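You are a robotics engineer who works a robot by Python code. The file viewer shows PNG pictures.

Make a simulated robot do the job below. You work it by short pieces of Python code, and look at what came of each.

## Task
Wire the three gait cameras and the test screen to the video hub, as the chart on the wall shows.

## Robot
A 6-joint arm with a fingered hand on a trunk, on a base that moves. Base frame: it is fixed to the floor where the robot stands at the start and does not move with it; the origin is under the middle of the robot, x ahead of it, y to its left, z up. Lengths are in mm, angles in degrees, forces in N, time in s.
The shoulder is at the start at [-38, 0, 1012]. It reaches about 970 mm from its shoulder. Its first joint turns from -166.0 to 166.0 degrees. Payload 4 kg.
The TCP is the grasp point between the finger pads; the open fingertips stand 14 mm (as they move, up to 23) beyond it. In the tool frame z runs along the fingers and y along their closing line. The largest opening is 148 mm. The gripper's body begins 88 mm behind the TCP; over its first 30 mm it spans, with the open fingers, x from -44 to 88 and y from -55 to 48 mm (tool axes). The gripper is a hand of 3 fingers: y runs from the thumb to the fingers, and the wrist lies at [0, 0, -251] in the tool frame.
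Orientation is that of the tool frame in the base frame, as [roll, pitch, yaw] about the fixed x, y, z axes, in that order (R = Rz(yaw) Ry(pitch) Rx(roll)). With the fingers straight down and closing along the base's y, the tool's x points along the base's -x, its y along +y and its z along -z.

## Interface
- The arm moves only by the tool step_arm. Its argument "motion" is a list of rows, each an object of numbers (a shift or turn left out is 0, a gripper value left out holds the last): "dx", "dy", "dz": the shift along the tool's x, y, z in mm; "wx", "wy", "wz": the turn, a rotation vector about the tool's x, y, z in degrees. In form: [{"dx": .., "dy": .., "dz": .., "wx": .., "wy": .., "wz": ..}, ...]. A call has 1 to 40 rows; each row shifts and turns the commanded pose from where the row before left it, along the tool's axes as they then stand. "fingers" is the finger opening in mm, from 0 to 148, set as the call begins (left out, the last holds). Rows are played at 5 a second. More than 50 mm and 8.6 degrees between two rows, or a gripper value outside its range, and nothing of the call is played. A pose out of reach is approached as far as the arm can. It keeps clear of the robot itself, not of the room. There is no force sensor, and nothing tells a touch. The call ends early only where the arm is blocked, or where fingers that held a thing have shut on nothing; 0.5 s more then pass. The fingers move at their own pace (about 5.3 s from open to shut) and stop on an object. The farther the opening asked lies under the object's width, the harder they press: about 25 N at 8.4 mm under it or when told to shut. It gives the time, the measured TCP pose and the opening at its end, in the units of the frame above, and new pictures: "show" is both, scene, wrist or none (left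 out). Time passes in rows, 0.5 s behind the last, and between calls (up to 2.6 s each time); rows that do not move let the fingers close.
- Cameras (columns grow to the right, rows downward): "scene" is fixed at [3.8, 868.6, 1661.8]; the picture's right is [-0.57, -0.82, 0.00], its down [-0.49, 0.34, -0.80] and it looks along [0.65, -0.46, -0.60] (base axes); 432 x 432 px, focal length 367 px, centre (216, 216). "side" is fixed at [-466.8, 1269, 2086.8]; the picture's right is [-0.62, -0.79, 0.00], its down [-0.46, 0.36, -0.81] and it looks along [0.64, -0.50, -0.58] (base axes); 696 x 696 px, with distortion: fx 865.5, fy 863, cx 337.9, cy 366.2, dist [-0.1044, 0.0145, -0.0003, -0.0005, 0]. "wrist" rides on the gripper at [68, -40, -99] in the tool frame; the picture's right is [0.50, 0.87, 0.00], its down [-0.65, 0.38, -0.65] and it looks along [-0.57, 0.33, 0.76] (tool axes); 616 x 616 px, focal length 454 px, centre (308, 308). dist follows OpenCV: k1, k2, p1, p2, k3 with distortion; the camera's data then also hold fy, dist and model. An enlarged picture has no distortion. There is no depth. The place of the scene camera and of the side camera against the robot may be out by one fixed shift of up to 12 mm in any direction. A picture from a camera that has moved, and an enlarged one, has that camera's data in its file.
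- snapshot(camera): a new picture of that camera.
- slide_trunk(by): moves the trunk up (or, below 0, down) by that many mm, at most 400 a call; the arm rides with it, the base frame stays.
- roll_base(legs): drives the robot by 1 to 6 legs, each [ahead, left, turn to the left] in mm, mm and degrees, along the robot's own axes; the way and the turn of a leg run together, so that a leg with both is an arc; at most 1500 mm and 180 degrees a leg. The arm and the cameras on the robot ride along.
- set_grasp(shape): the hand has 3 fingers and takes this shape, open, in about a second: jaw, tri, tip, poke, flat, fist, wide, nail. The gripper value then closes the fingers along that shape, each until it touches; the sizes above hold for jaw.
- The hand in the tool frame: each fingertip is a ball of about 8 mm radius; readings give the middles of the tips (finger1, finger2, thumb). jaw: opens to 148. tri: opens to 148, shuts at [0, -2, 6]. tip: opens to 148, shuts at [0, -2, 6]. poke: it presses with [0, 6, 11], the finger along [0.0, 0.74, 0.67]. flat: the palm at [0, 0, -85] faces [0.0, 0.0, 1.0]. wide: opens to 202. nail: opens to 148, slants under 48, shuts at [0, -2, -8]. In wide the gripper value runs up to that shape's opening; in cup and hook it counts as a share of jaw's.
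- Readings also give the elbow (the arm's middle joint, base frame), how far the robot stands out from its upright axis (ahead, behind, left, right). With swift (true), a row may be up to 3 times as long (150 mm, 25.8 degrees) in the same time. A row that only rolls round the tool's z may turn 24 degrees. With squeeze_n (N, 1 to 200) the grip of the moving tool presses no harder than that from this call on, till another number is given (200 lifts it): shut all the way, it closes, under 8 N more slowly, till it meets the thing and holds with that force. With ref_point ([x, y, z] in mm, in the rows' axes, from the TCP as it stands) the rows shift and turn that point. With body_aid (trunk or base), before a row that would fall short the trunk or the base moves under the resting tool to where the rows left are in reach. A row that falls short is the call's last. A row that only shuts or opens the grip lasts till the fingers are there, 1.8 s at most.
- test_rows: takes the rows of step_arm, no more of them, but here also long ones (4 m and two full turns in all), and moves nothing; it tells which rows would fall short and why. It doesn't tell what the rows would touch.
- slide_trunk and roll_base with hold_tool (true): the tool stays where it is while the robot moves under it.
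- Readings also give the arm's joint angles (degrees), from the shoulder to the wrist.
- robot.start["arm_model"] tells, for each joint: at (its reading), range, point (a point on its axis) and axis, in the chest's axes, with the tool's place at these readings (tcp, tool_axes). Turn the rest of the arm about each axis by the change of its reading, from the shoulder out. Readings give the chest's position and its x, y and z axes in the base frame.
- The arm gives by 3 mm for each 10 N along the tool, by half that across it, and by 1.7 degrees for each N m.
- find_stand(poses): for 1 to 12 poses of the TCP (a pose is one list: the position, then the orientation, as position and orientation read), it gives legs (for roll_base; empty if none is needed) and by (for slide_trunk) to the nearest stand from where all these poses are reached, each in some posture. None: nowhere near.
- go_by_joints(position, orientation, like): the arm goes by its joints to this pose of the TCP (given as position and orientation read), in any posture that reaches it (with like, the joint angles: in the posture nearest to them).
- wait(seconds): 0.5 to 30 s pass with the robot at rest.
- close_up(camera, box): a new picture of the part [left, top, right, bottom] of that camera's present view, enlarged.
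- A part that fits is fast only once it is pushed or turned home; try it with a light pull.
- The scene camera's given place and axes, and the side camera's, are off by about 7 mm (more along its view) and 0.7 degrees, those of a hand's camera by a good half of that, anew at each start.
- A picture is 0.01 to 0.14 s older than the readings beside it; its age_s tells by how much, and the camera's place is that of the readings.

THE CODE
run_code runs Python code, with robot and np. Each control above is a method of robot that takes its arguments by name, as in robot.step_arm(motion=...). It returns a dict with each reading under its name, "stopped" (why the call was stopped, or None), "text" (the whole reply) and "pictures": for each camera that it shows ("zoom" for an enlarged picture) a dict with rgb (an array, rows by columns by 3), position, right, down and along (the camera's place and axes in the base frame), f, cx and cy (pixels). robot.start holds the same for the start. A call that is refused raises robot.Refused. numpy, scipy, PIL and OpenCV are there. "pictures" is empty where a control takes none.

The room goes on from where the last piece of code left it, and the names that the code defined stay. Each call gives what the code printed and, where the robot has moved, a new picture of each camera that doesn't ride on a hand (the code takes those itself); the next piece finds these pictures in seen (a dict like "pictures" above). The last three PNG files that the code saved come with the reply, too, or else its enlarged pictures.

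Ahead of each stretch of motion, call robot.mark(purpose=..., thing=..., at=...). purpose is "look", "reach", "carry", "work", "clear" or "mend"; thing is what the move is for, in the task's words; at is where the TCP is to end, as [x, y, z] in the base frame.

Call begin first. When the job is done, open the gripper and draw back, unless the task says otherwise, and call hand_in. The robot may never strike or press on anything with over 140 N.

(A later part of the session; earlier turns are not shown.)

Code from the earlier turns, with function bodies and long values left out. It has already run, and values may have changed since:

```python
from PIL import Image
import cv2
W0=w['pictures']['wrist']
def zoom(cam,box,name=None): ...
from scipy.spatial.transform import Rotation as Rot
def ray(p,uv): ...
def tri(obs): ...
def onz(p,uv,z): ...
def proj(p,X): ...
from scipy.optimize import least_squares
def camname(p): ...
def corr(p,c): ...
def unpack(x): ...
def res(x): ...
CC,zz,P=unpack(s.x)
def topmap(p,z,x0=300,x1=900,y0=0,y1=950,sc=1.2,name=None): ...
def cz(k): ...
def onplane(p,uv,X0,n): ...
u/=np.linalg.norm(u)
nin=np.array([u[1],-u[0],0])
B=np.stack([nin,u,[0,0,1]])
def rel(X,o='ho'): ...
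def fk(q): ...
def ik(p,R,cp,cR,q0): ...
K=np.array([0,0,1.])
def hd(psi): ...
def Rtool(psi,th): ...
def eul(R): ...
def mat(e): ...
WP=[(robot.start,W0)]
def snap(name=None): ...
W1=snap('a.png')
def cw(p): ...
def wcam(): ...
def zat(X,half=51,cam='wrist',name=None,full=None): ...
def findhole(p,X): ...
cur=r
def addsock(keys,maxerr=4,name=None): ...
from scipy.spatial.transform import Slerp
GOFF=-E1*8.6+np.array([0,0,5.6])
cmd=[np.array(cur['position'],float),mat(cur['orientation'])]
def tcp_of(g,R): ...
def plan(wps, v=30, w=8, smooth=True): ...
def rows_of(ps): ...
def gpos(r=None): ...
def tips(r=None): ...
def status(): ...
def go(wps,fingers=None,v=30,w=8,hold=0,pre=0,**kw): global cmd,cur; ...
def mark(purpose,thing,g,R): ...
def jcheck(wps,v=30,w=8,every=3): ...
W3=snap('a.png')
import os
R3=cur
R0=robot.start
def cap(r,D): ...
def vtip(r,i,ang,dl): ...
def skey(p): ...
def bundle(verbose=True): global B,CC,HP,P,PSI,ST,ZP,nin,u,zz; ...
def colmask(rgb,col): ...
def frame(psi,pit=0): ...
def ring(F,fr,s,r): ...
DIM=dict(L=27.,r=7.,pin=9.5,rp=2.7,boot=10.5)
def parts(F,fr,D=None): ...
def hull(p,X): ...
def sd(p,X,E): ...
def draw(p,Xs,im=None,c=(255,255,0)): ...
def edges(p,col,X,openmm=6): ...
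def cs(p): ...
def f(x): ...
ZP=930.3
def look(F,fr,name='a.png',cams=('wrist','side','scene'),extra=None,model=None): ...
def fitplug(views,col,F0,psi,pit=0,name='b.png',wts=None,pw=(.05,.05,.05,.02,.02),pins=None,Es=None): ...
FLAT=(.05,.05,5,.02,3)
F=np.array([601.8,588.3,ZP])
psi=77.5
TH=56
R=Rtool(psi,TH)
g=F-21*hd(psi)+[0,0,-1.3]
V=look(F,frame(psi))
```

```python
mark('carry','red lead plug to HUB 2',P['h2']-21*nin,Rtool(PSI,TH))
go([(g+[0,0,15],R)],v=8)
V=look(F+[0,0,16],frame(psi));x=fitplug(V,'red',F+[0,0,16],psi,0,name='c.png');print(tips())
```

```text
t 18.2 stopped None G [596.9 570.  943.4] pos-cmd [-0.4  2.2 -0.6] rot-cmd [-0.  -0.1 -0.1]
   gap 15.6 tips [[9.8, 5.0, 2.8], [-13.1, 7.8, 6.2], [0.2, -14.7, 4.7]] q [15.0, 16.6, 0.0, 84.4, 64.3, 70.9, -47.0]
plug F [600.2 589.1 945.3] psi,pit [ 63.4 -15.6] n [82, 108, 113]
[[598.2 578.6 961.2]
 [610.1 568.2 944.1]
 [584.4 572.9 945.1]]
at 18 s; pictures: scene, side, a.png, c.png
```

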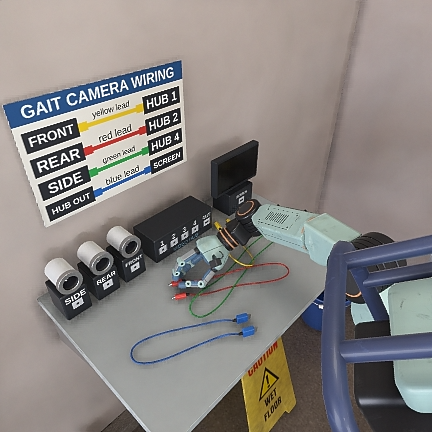

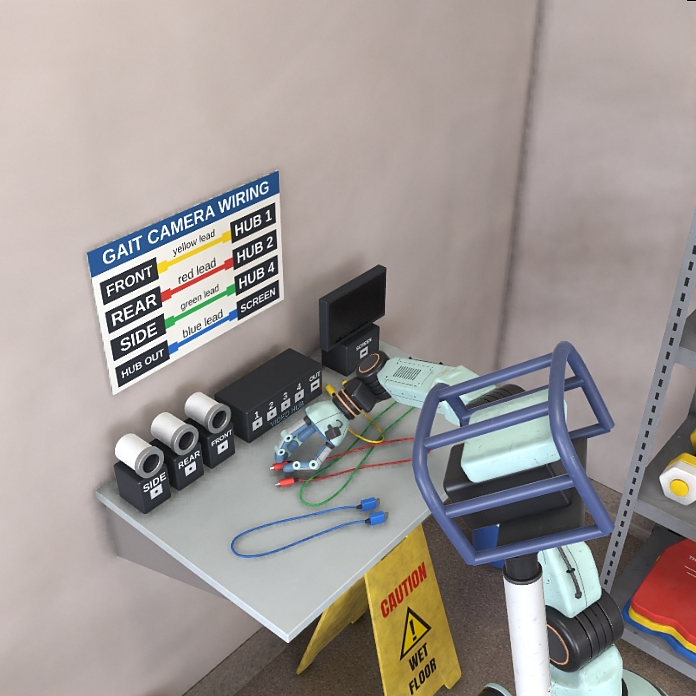

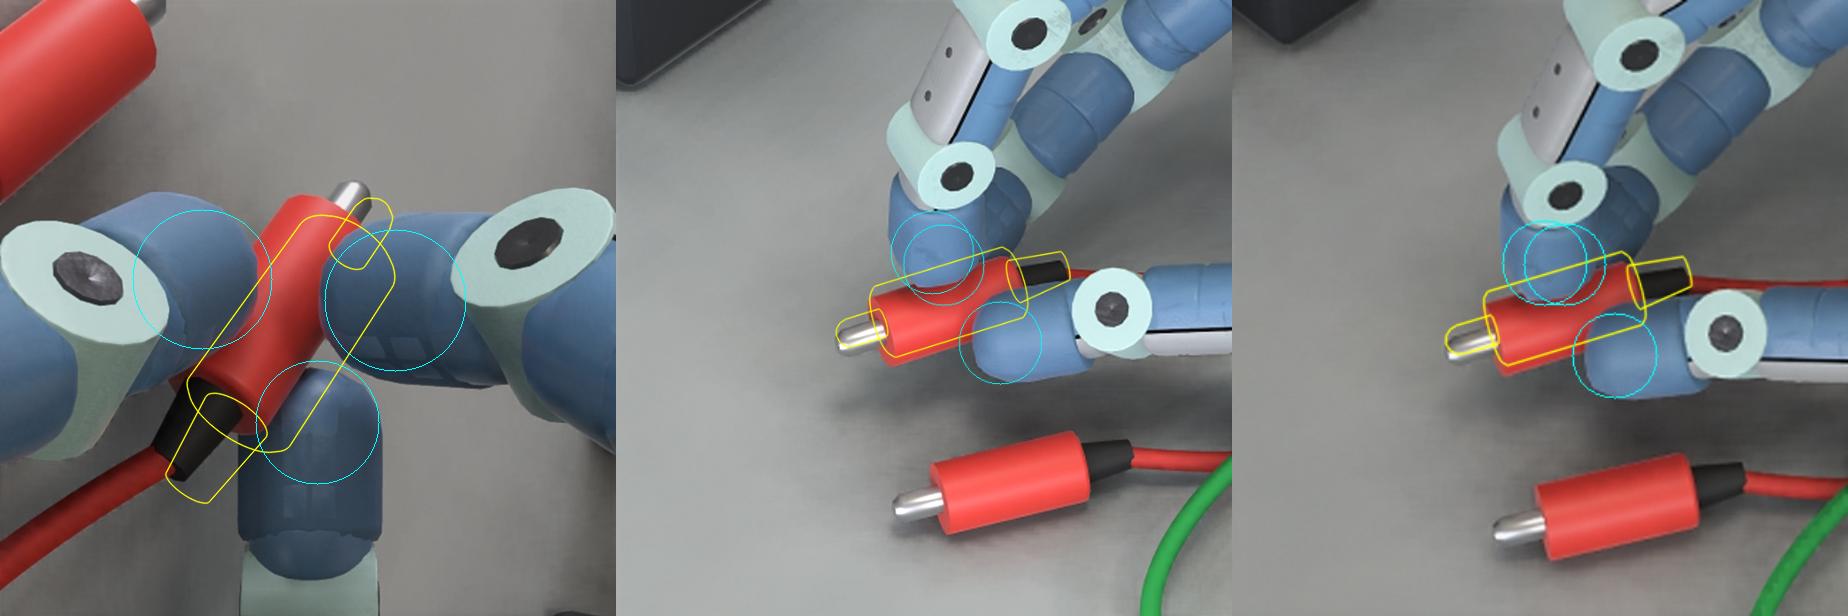

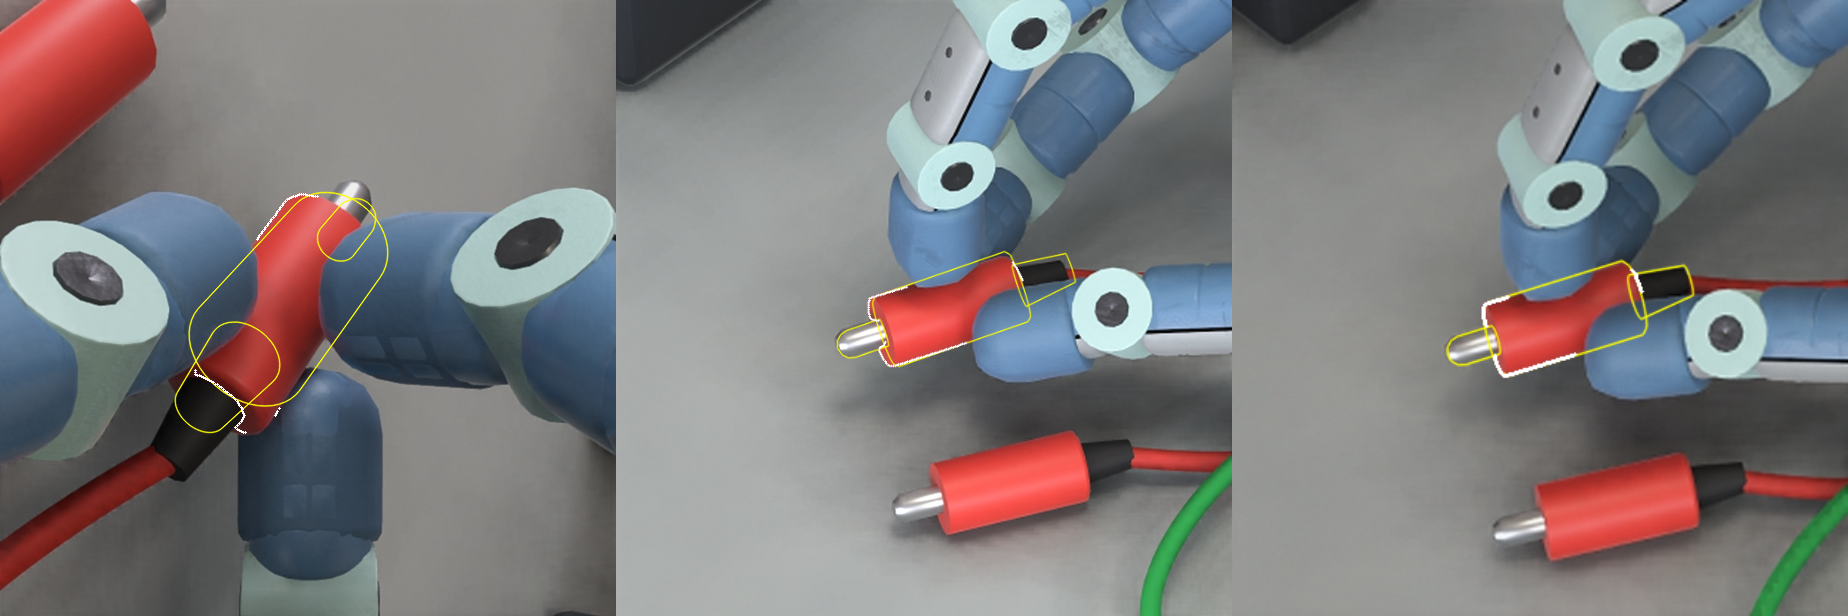

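```python
R2=Rtool(PSI,TH);g2=P['h2']-(19+9.3+8)*nin
gm=g+0.3*(g2-g);gm[2]=965
go([(gm,Rtool(psi+0.3*(PSI-psi),TH)),(g2,R2)],v=20,w=7)
snap('b.png')
F=P['h2']-17.3*nin
V=look(F,frame(PSI),extra=P['h2']);print(tips())
```

```text
t 21.1 stopped None G [686.4 504.  961.9] pos-cmd [-0.5  1.5 -0.8] rot-cmd [-0.1  0.2 -0. ]
   gap 15.0 tips [[10.0, 5.6, 4.0], [-13.1, 7.8, 6.2], [0.2, -15.2, 6.3]] q [2.5, 6.0, 0.0, 97.3, 18.4, 7.7, 40.7]
[[696.1 506.  979.4]
 [690.1 491.1 962.6]
 [685.  517.2 962.5]]
at 21 s; pictures: scene, side, b.png, a.png
```

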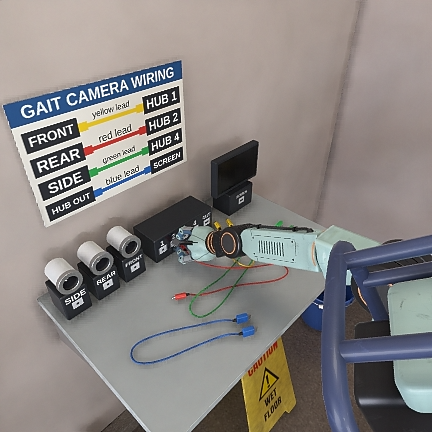

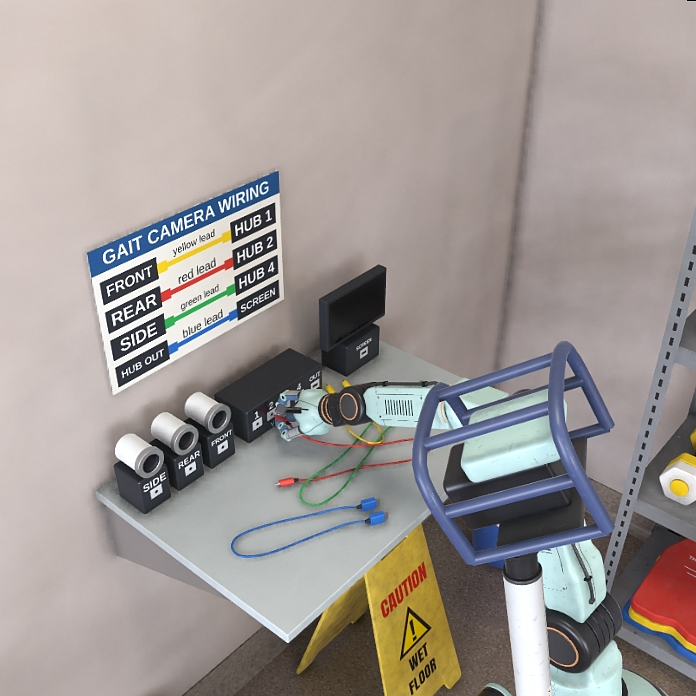

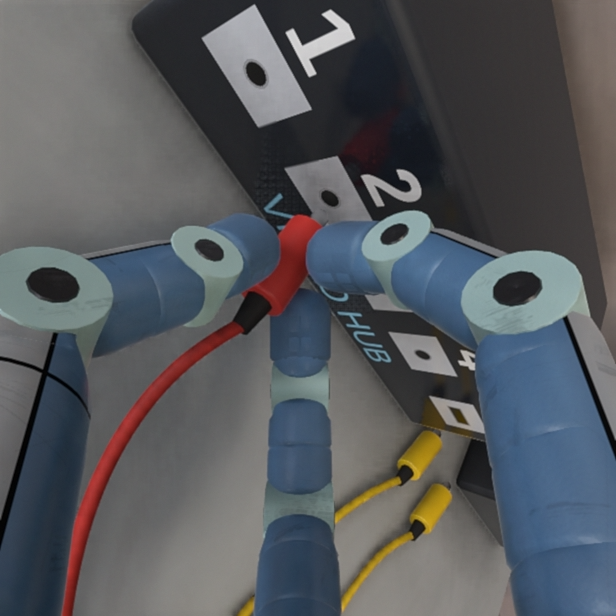

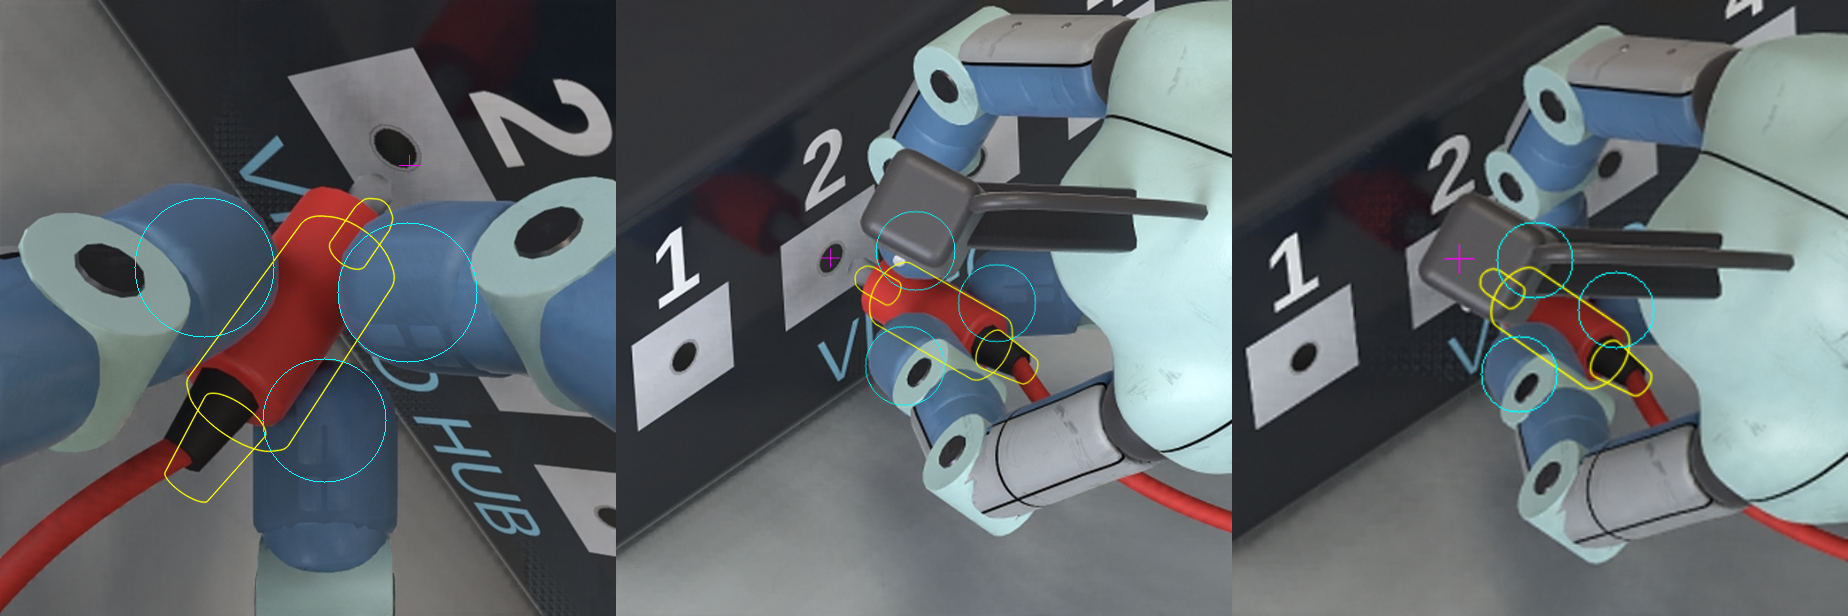

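```python
def intool(p,r):
    R=mat(r['orientation']);return R.T@(p['position']-np.array(r['position'])),R.T@np.stack([p['right'],p['down'],p['along']],1)
w=robot.snapshot(camera='wrist');print(w.keys(),w['text'])
W4=w['pictures']['wrist']
for p,r_ in[(W0,R0),(W1,WP[1][0]),(W3,R3),(W4,cur)]:
    a,b=intool(p,r_);print(np.round(a,2).tolist(),np.round(Rot.from_matrix(b).as_euler('xyz',degrees=True),2).tolist())
def findhole(p,X):
    g=cv2.GaussianBlur(p['rgb'].astype(np.float32).mean(2),(0,0),1);uv=proj(cw(p),X);best=None
    for th in(70,):
        n,lab,st,cen=cv2.connectedComponentsWithStats((g<th).astype(np.uint8))
        for i in range(1,n):
            if st[i,4]<120 or st[i,4]>40000: continue
            m=(lab==i).astype(np.uint8);ring_=(cv2.dilate(m,np.ones((15,15)))-cv2.dilate(m,np.ones((9,9))))>0
            if np.percentile(g[ring_],5)<78: continue
            d=np.linalg.norm(cen[i]+.5-uv)
            if best is None or d<best[0]:best=(d,cen[i]+.5)
    return None if best is None else best[1]
addsock(['h1','h2','h4'],name='b.png');bundle()
pz=zat(F-12*nin,half=85,name='a.png')
```

```text
dict_keys(['stopped', 'text', 'taken', 'pictures']) taken
[68.23, -40.8, -98.12] [-40.8, 0.06, 60.09]
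[69.31, -38.9, -100.1] [-40.68, 0.01, 60.0]
[67.93, -38.55, -100.05] [-40.85, -0.06, 60.03]
[68.47, -39.57, -98.35] [-40.97, 0.2, 60.04]
h1 err mm [-2.14, -2.97] True
h2 err mm [-1.94, -2.37] True
h4 err mm [-2.03, -1.89] True
cost 38.3 254 wrist [2.1, 1.02, 4.66, -0.02, 0.24, -0.0] [0.43, 0.44, 0.94, 0.08, 0.1, 0.09] [962.37, 930.23, 11.17, 807.88] [0.9, 0.87, 0.1, 0.91] [38.8  2. ]
h1 [714.5 551.3 962.4]; h2 [722.7 510.2 962.4]; h3 [730.9 469.1 962.3]; h4 [739.1 427.9 962.3]; ho [748.6 378.9 962.4]; g1r [631.8 195.4 930.4]; g2r [593.3 184.4 930.4]; y1r [723.5 342.8 930.2]; y2r [713.9 304.1 930. ]; front [695.9 646.2 962.3]; rear [679.4 729.1 962.4]; side [663.1 812.2 962.3]; scr [781.  215.1 962.4]; r1r [594.6 550.6 930.2]; r2r [557.4 563.2 930.1]; b1r [423.9 524.7 934.1]; b2r [386.1 535.8 933.9]; r1t [609.1 592.4 930.3]; r2t [571.7 605.2 930.2]; 
{(np.float64(363.9), np.float64(-30.7), np.float64(1292.2)): [0.28, 0.08, 0.15, 0.03, 0.13, -0.06], (np.float64(385.7), np.float64(434.5), np.float64(1292.9)): [-0.19, 0.02, 0.01, -0.03, -0.11, 0.07], (np.float64(386.0), np.float64(434.5), np.float64(1182.7)): [-0.16, -0.24, -0.56, -0.01, -0.03, 0.08], (np.float64(520.2), np.float64(538.3), np.float64(1075.3)): [-0.02, -0.58, 0.11, 0.08, -0.0, -0.01], (np.float64(615.4), np.float64(559.8), np.float64(1060.2)): [0.9, 1.12, 0.33, -0.06, 0.13, -0.05]} {'side': array([ 1. ,  3.7,  2.1,  0.3, -0.2, -0.3]), 'scene': array([-5.8,  6.2, -9.3,  0. ,  0.4, -0. ]), 'wrist': array([ 2.1,  1. ,  4.7, -0. ,  0.2, -0. ])}
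at 21 s; pictures: b.png, a.png
```

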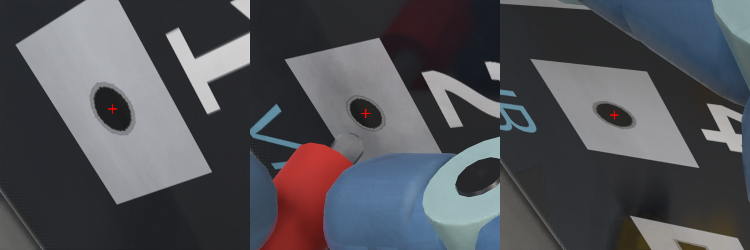

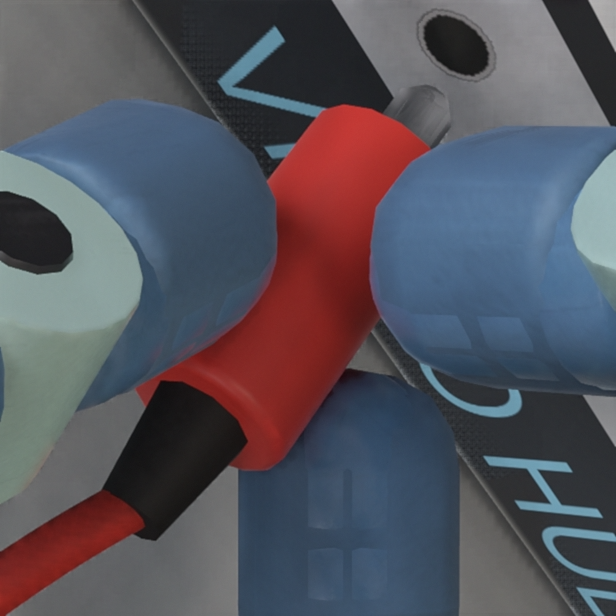

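```python
from scipy.ndimage import map_coordinates
cmd[0]=cmd[0]+[-.6,1.0,-.5];cmd[1]=Rot.from_rotvec(np.radians([0,.1,0])).as_matrix()@cmd[1]
MP=np.array([68.4,-39.5,-99.1]);MR=mat([-40.85,0,60])
def toolpose(p=None):
    pos=.6*cmd[0]+.4*np.array(cur['position']);R=Slerp([0,1],Rot.from_matrix([cmd[1],mat(cur['orientation'])]))(.4).as_matrix()
    return pos,R
def wc(p,T=None):
    pos,R=T or toolpose();q=dict(p);q['position']=pos+R@MP;q['right'],q['down'],q['along']=(R@MR).T
    return corr(q,CC['wrist'])
BOX=[195,160,385,350]
def fingmask(rgb):
    h=cv2.cvtColor(cv2.GaussianBlur(rgb,(0,0),1.2),cv2.COLOR_RGB2HSV).astype(int)
    f=(h[...,0]>97)&(h[...,0]<116)&(h[...,1]>60)&(h[...,2]>40)
    f|=(h[...,0]>62)&(h[...,0]<95)&(h[...,1]>18)&(h[...,1]<70)&(h[...,2]>150)
    return cv2.morphologyEx(f.astype(np.uint8),cv2.MORPH_OPEN,np.ones((9,9)))
def findedges(p,Xs,rng_mm,occ=None,thr=2.0):
    im=cv2.GaussianBlur(p['rgb'].astype(np.float32),(0,0),1.2);sc=p['f']/((Xs[0].mean(0)-p['position'])@p['along'])
    hs=[hull(p,X) for X in Xs];out=[];ts=np.arange(-rng_mm*sc,rng_mm*sc+.1,.5);N=im.shape[0]
    for i,(v,eq) in enumerate(hs):
        vv=np.vstack([v,v[:1]]);L=np.r_[0,np.cumsum(np.linalg.norm(np.diff(vv,axis=0),axis=1))];ss=np.arange(0,L[-1],.45*sc);E=[]
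        for s_ in ss:
            j=min(np.searchsorted(L,s_,side='right')-1,len(v)-1);t=(vv[j+1]-vv[j])/(L[j+1]-L[j]);c=vv[j]+t*(s_-L[j]);n=np.array([t[1],-t[0]])
            if n@(c-v.mean(0))<0:n=-n
            if c.min()<5 or c.max()>N-5: continue
            if i!=2 and any((e2[:,:2]@c+e2[:,2]).max()<.5*sc for k,(_,e2) in enumerate(hs) if k!=i): continue
            if i==2 and (hs[0][1][:,:2]@c+hs[0][1][:,2]).max()<.5*sc: continue
            q=c+ts[:,None]*n-.5
            if occ is not None:
                ci=np.clip((c-n*.7*sc).astype(int),0,N-1)
                if occ[ci[1],ci[0]]: continue
            pr=np.stack([map_coordinates(im[...,k],[q[:,1],q[:,0]],order=1,mode='nearest') for k in range(3)],1)
            gr=np.linalg.norm(np.gradient(pr,.5,axis=0),axis=1);k=np.argmax(gr*np.exp(-.5*(ts/(rng_mm*sc))**2))
            if gr[k]>thr and 0<k<len(ts)-1:E.append(c+ts[k]*n)
        out.append(np.array(E).reshape(-1,2))
    return out
def efit(views,build,x0,prior,name='a.png',rngs=(2,1.2,.7,.5),occs=None,extra=None,col=(0,255,255)):
    occs=occs or [fingmask(p['rgb']) for p in views];x=np.array(x0,float)
    for rg in rngs:
        Xs=build(x);Es=[findedges(p,Xs,rg,o) for p,o in zip(views,occs)]
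        scs=[p['f']/((Xs[0].mean(0)-p['position'])@p['along']) for p in views]
        def f(x):
            Xs=build(x);r=np.concatenate([sd(p,X,E)/sc for p,EE,sc in zip(views,Es,scs) for X,E in zip(Xs,EE) if len(E)])
            c=rg/4;r=np.sign(r)*c*np.sqrt(np.log1p((r/c)**2))
            return np.r_[r/.35,prior(x)]
        s=least_squares(f,x,diff_step=None,x_scale=1.,max_nfev=20);x=s.x
    ims=[]
    for p,EE in zip(views,Es):
        im=draw(p,build(x),c=col)
        for e in np.vstack(EE):cv2.circle(im,(int(e[0]),int(e[1])),1,(255,255,255),-1)
        if extra is not None:
            for e in np.atleast_2d(extra):cv2.drawMarker(im,tuple(int(v) for v in proj(p,e)),(255,0,255),markerSize=12)
        ims.append(cv2.resize(im,(616,616)))
    if name:Image.fromarray(np.hstack(ims)).save(name)
    print('fit',x,'sd',np.sqrt(np.diag(np.linalg.pinv(s.jac.T@s.jac))),'n',[[len(E) for E in EE] for EE in Es],'cost',round(s.cost,1))
    return x
def inhand(ahead=19,dz=0,pit=0,name='a.png',extra=None):
    global PZ
    pos,R=toolpose();PZ=wc(zoom('wrist',BOX));T=pos+np.array(cur['fingertips'])@R.T
    mid=(T[1]+T[2])/2;psi0=np.degrees(np.arctan2(R[1,2],R[0,2]));l=np.cross(K,hd(psi0));mid=mid-.5*l*((mid-pos)@l)
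    def prior(x):
        a=frame(x[3],x[4])[0];c=x[:3]-a*((x[:3]-mid)@a)
        return [(c-mid)@l/.5,(c-mid)[2]/2,(x[3]-psi0)/1.5,(x[4]-pit)/10]
    x=efit([PZ],lambda x:parts(x[:3],frame(x[3],x[4])),np.r_[mid+ahead*frame(psi0,pit)[0]+[0,0,dz],psi0,pit],prior,name=name,extra=extra)
    fr=frame(x[3],x[4]);print('F from pinch (a,l,up)',np.array(fr)@(x[:3]-mid),'dyaw',round(x[3]-psi0,1),'top finger behind F',round((x[:3]-T[0])@fr[0],1))
    return x
def sockhere(k):
    # socket centre as seen in the present wrist view, at the known range
    p=wc(zat(P[k],half=70));g=dict(p)
    uv=findhole(g,P[k])
    if uv is None: print('no hole');return P[k]
    o,d=ray(p,uv);S=o+d*((P[k]-o)@d);print(k,'seen - model (n,l,z)',B@(S-P[k]));return S
S=sockhere('h2');x=inhand(extra=S)
print('tip - socket',B@(x[:3]+9.3*frame(*x[3:])[0]-S))
```

```text
h2 seen - model (n,l,z) [ 0.   1.4 -0.9]
fit [707.8 507.9 962.1  11.5   1.6] sd [0.3 0.2 0.4 0.5 0.8] n [[69, 25, 45]] cost 6.0
F from pinch (a,l,up) [20.6 -0.1 -1.2] dyaw 0.4 top finger behind F 11.4
tip - socket [-5.9 -0.7  0.8]
at 21 s; pictures: a.png
```

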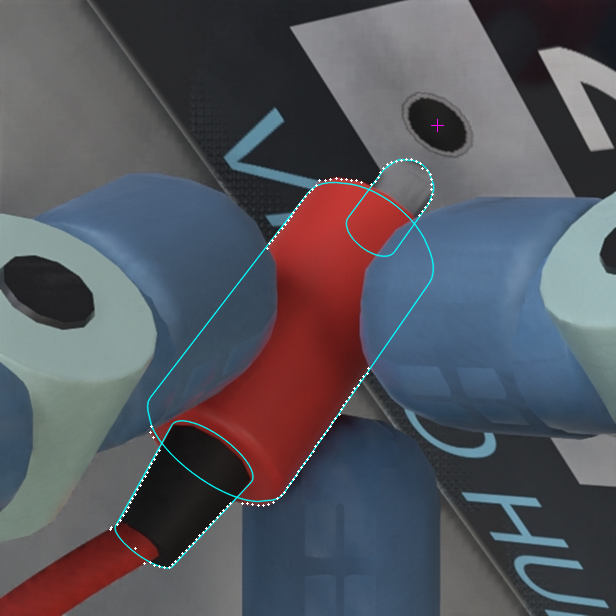

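```python
def aim(x,S,roll=0):
    # commanded grip point and orientation that put the plug's face at S, along nin
    a=frame(x[3],x[4])[0];dR=Rot.align_vectors([nin],[a])[0].as_matrix()
    dR=Rot.from_rotvec(np.radians(roll)*nin).as_matrix()@dR
    gc=cmd[0]+cmd[1]@GOFF
    return S+dR@(gc-x[:3]),dR@cmd[1]
gh,Rh=aim(x,S)
mark('work','red lead plug into HUB 2',gh,Rh)
go([(gh-12*nin,Rh),(gh-0*nin,Rh)],v=3)
x=inhand(20.5,-1.2,extra=S);print('F - socket',B@(x[:3]-S))
zat(S,half=25,cam='side',name='b.png');
```

```text
t 23.0 stopped None G [700.9 507.5 962.1] pos-cmd [-0.1  0.2 -0.1] rot-cmd [-0.1 -0.   0.2]
   gap 16.4 tips [[6.9, 4.1, 1.7], [-12.3, 7.8, 4.9], [0.4, -14.5, 3.8]] q [2.3, 8.4, 0.0, 92.6, 11.1, 11.4, 48.0]
fit [718.7 510.6 960.7  10.5  -1.2] sd [0.3 0.2 0.4 0.8 1.3] n [[47, 14, 50]] cost 5.4
F from pinch (a,l,up) [18.1 -0.1 -3.3] dyaw -0.4 top finger behind F 11.8
F - socket [-3.9 -0.3 -0.8]
at 23 s; pictures: scene, side, a.png, b.png
```

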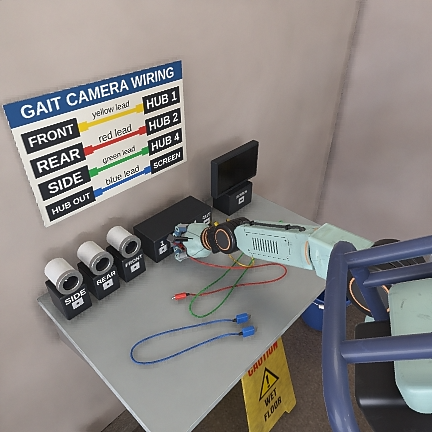

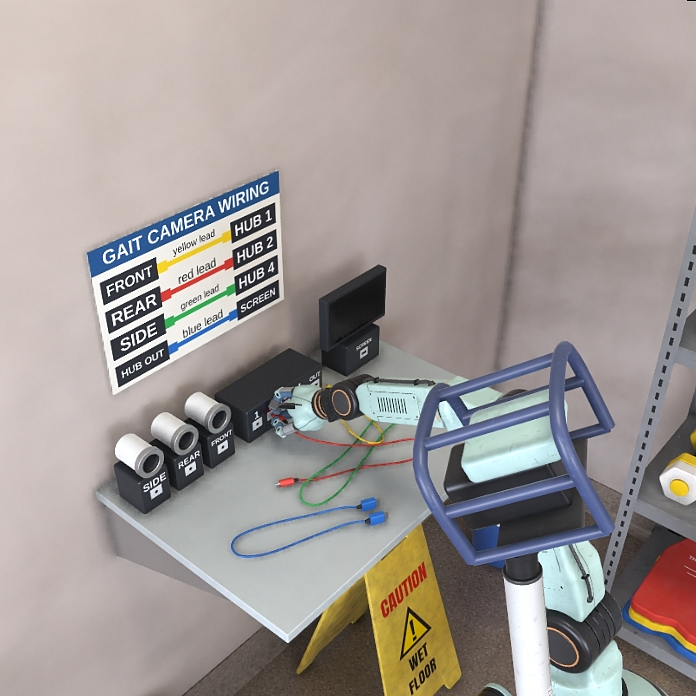

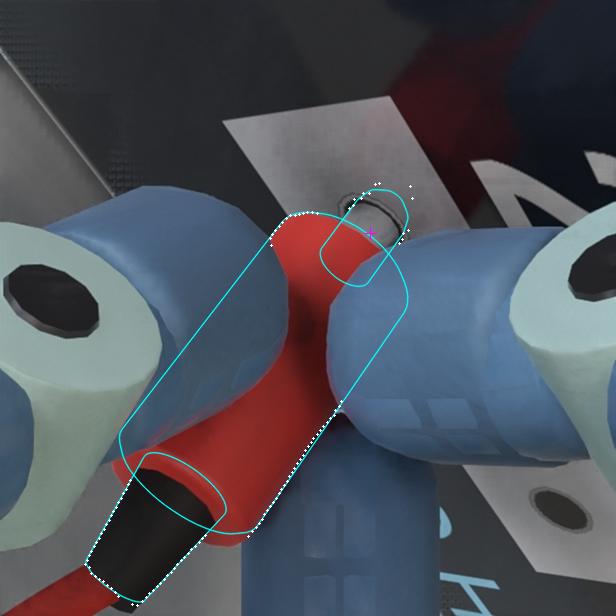

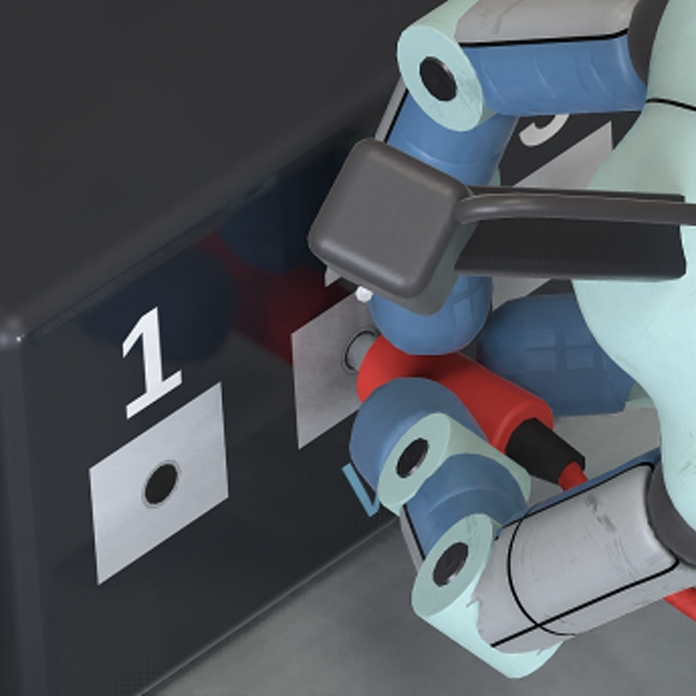

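```python
go([(gh+4*nin+[0,0,-1.5],Rh)],v=1.5,pre=2,squeeze_n=14)
def seat(k,S,ahead=17,dz=-2.5):
    global PZ
    pos,R=toolpose();PZ=wc(zoom('wrist',BOX));T=pos+np.array(cur['fingertips'])@R.T
    im=draw(PZ,parts(S,frame(PSI))[::2],c=(0,255,255))
    p=cs(zat(S-10*nin,half=25,cam='side'));im2=draw(p,parts(P[k],frame(PSI))[::2],c=(0,255,255))
    Image.fromarray(np.hstack([PZ['rgb'],im,cv2.resize(im2,(616,616))])).save('a.png');print('tips - socket',((T-S)@B.T).round(1).tolist())
seat('h2',S)
```

```text
t 24.7 stopped None G [703.7 507.9 960.6] pos-cmd [-1.2 -0.1 -0.1] rot-cmd [-0.1 -0.   0.1]
   gap 13.4 tips [[2.1, 1.4, -0.8], [-10.9, 6.7, 5.5], [-0.2, -12.1, 3.6]] q [2.3, 8.9, 0.0, 92.0, 10.7, 11.5, 48.5]
tips - socket [[-17.1, -0.2, 12.0], [-17.1, -11.3, 1.3], [-18.6, 10.3, 2.3]]
at 25 s; pictures: scene, side, a.png
```

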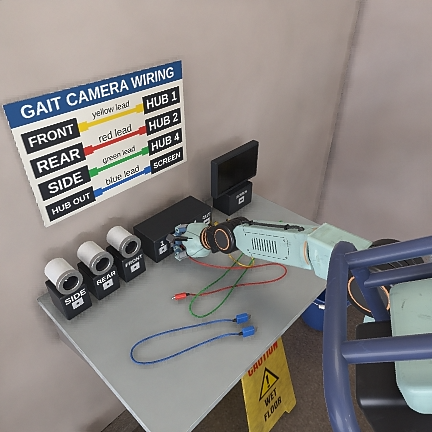

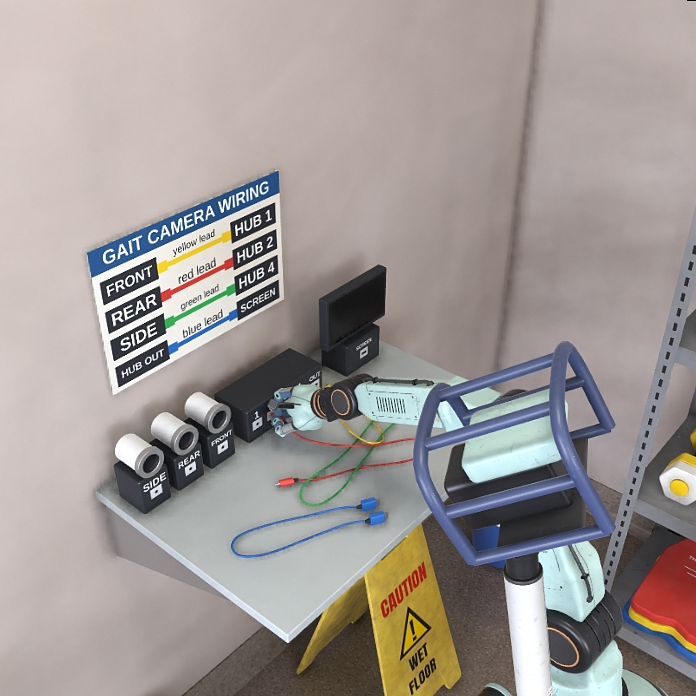

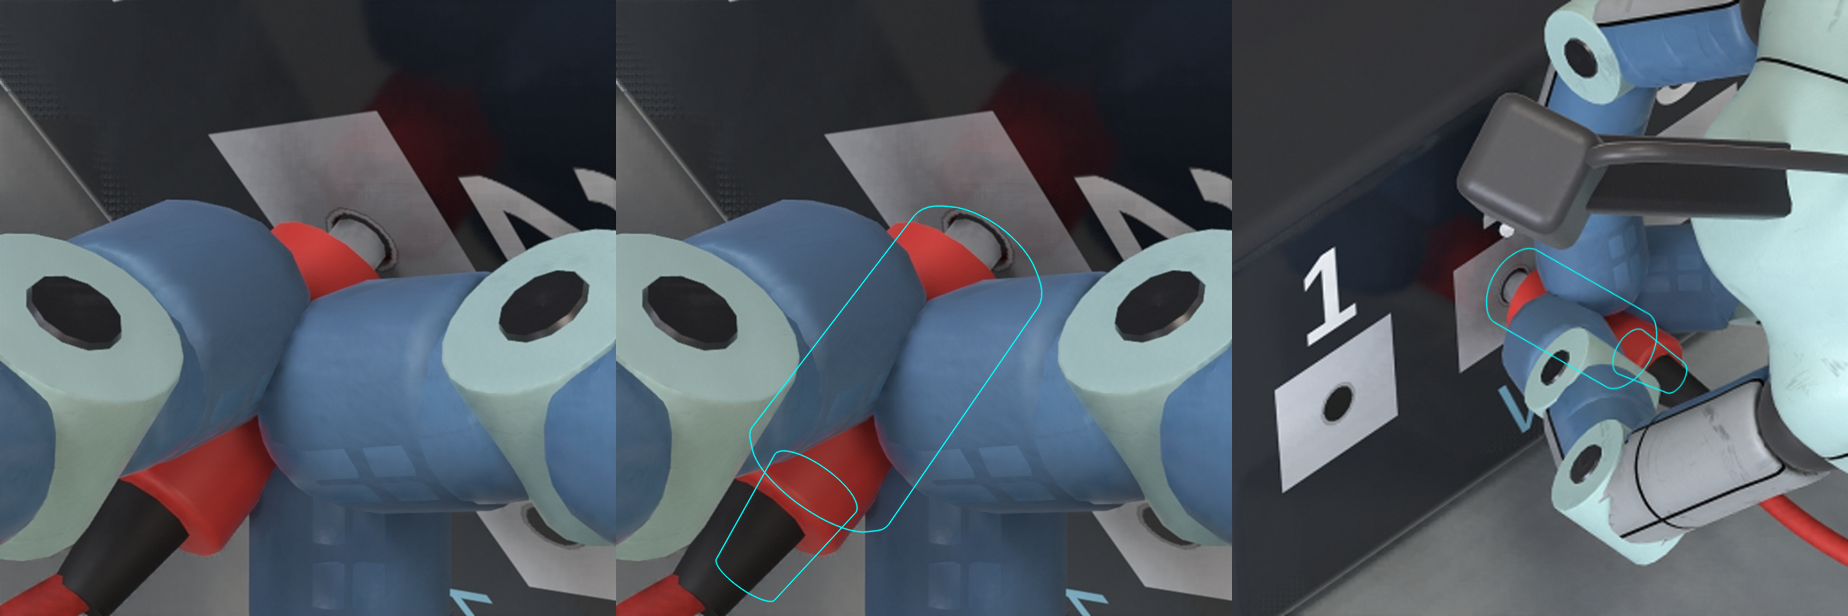

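```python
def insock(k,S,x0,name='a.png',side=True):
    global PZ
    PZ=wc(zoom('wrist',[185,165,385,365]));vs=[PZ];Ss=[S]
    def build(x):
        fr=frame(PSI+x[1],x[2]);b=parts(S+x[3]*u+x[4]*K-x[0]*fr[0],fr,dict(DIM,pin=max(x[0],.5)+.01,rp=2.7));return b
    x=efit(vs,build,np.r_[x0,0,0],lambda x:[(x[1]-x0[1])/2,x[2]/15,x[3]/.4,x[4]/.4],name=name,extra=S)
    return x
x=insock('h2',S,[4.5,0,7])
r=robot.snapshot(camera='wrist');Image.fromarray(r['pictures']['wrist']['rgb']).save('b.png')
```

```text
fit [ 2.2  3.5 10.8  0.3 -0.3] sd [0.2 1.  1.5 0.3 0.4] n [[43, 0, 54]] cost 7.7
at 25 s; pictures: a.png, b.png
```

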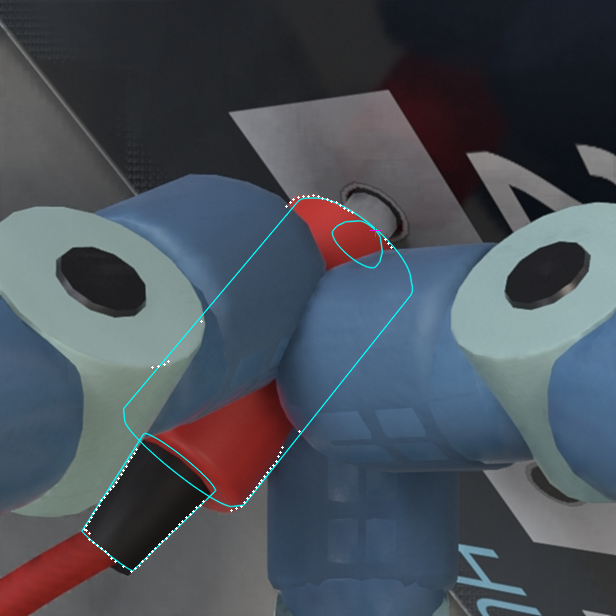

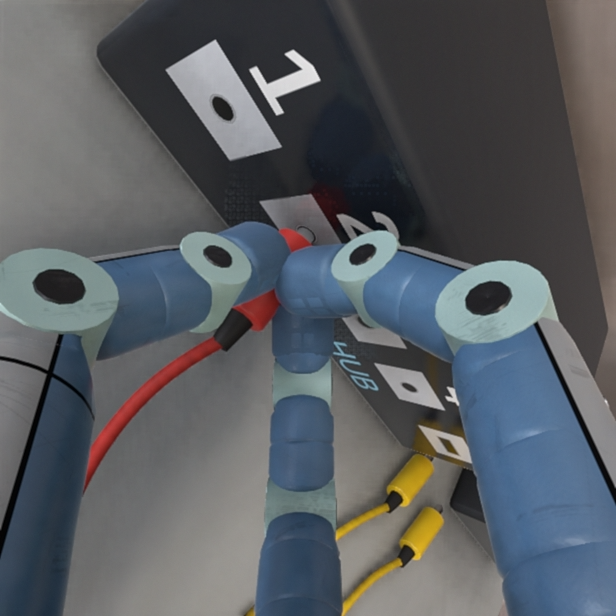

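```python
def plate(S): return np.array([S+a*13.5*u+b*10.9*K for a in(-1,1) for b in(-1,1)])
def sockplate(k,name='b.png'):
    p=wc(zat(P[k]+5*u,half=70));o=p['position'];d=(P[k]-o)/np.linalg.norm(P[k]-o);e1=np.cross(d,K);e1/=np.linalg.norm(e1);e2=np.cross(d,e1)
    h=cv2.cvtColor(p['rgb'],cv2.COLOR_RGB2HSV);occ=cv2.dilate((fingmask(p['rgb'])|((h[...,1]>110)&(h[...,2]>90))).astype(np.uint8),np.ones((31,31)))
    x=efit([p],lambda x:[plate(P[k]+x[0]*e1+x[1]*e2)],[0,0],lambda x:x/5,name=name,rngs=(4,2,1,.5),occs=[occ])
    S=P[k]+x[0]*e1+x[1]*e2;print(k,'plate - model (n,l,z)',B@(S-P[k]));return S
go([(gh+4*nin+[0,0,1.5],Rh),(gh+9*nin+[0,0,2.5],Rh)],v=3)
S2=sockplate('h2');seat('h2',S2)
```

```text
t 26.0 stopped None G [709.7 508.9 964.7] pos-cmd [-0.2 -0.1 -0. ] rot-cmd [-0.1 -0.2  0.1]
   gap 10.8 tips [[5.3, 2.1, 1.9], [-9.5, 6.6, 5.2], [-0.1, -11.1, 4.6]] q [2.2, 9.6, 0.0, 90.2, 10.0, 12.2, 49.3]
fit [-1.2  2. ] sd [0.1 0.1] n [[39]] cost 0.3
h2 plate - model (n,l,z) [-0.2  1.9 -1.4]
tips - socket [[-7.5, 0.2, 17.5], [-11.0, -11.1, 7.0], [-11.8, 8.9, 6.8]]
at 26 s; pictures: scene, side, b.png, a.png
```

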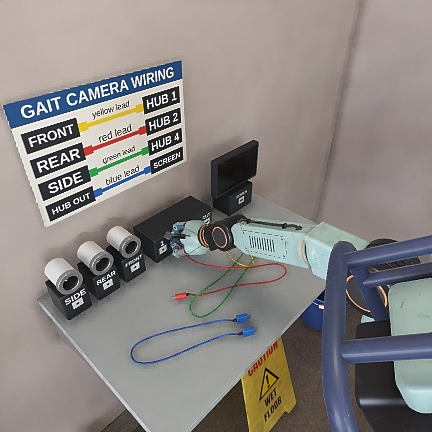

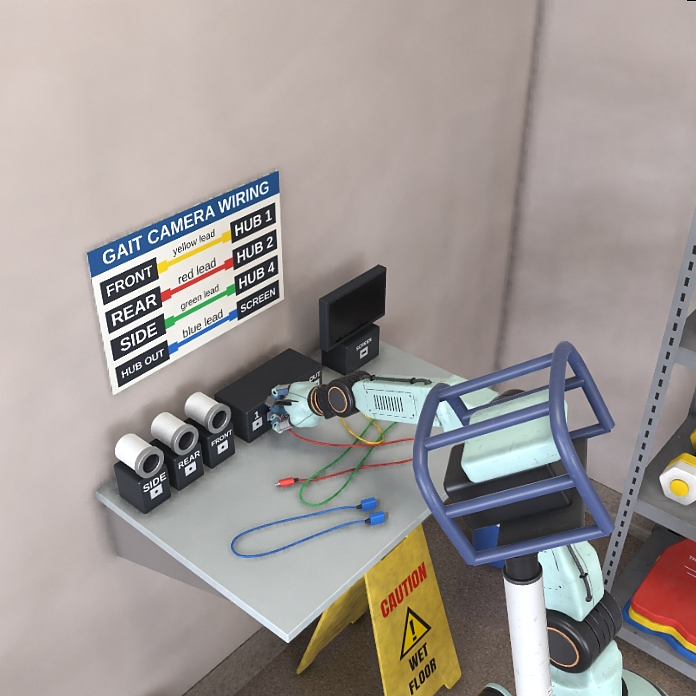

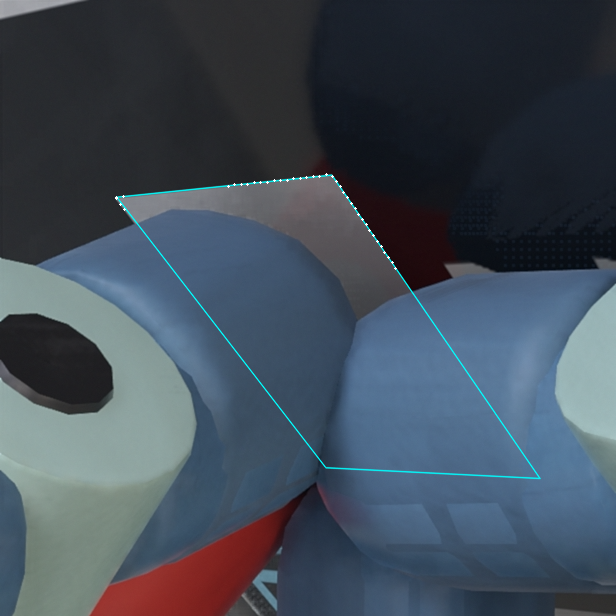

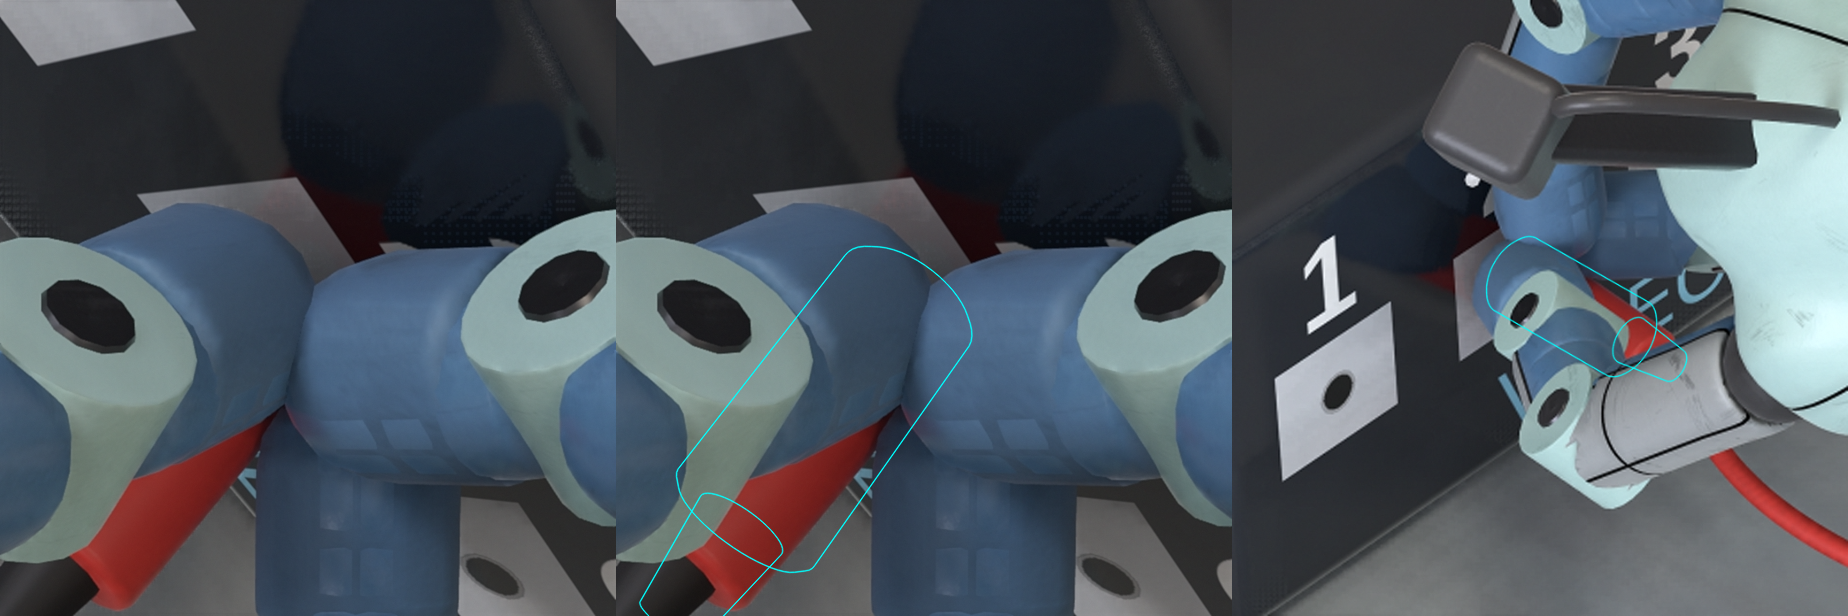

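```python
g=S2-40*nin+[0,0,-2];mark('mend','red lead plug in HUB 2',g,Rh)
go([(g,Rh)],fingers=24,pre=2,v=10,squeeze_n=6)
S2=sockplate('h2');x=insock('h2',S2,[4,0,8],name='c.png');seat('h2',S2)
```

```text
t 28.3 stopped None G [685.7 503.  960. ] pos-cmd [ 2.7 -1.3  1.1] rot-cmd [-0.1 -0.1  0.3]
   gap 25.1 tips [[23.5, 13.2, 8.0], [-18.2, 10.0, 6.1], [0.0, -19.9, 6.7]] q [2.4, 6.2, 0.0, 96.6, 14.2, 9.5, 44.9]
fit [-1.1  1.1] sd [0.1 0.1] n [[94]] cost 2.5
h2 plate - model (n,l,z) [ 0.1  1.3 -0.8]
fit [ 4.4  1.   8.5  0.2 -0. ] sd [0.3 0.9 1.5 0.2 0.3] n [[147, 4, 43]] cost 6.1
tips - socket [[-16.6, 0.1, 25.3], [-40.2, -17.9, -4.2], [-39.1, 17.1, -3.9]]
at 28 s; pictures: scene, side, b.png, c.png, a.png
```

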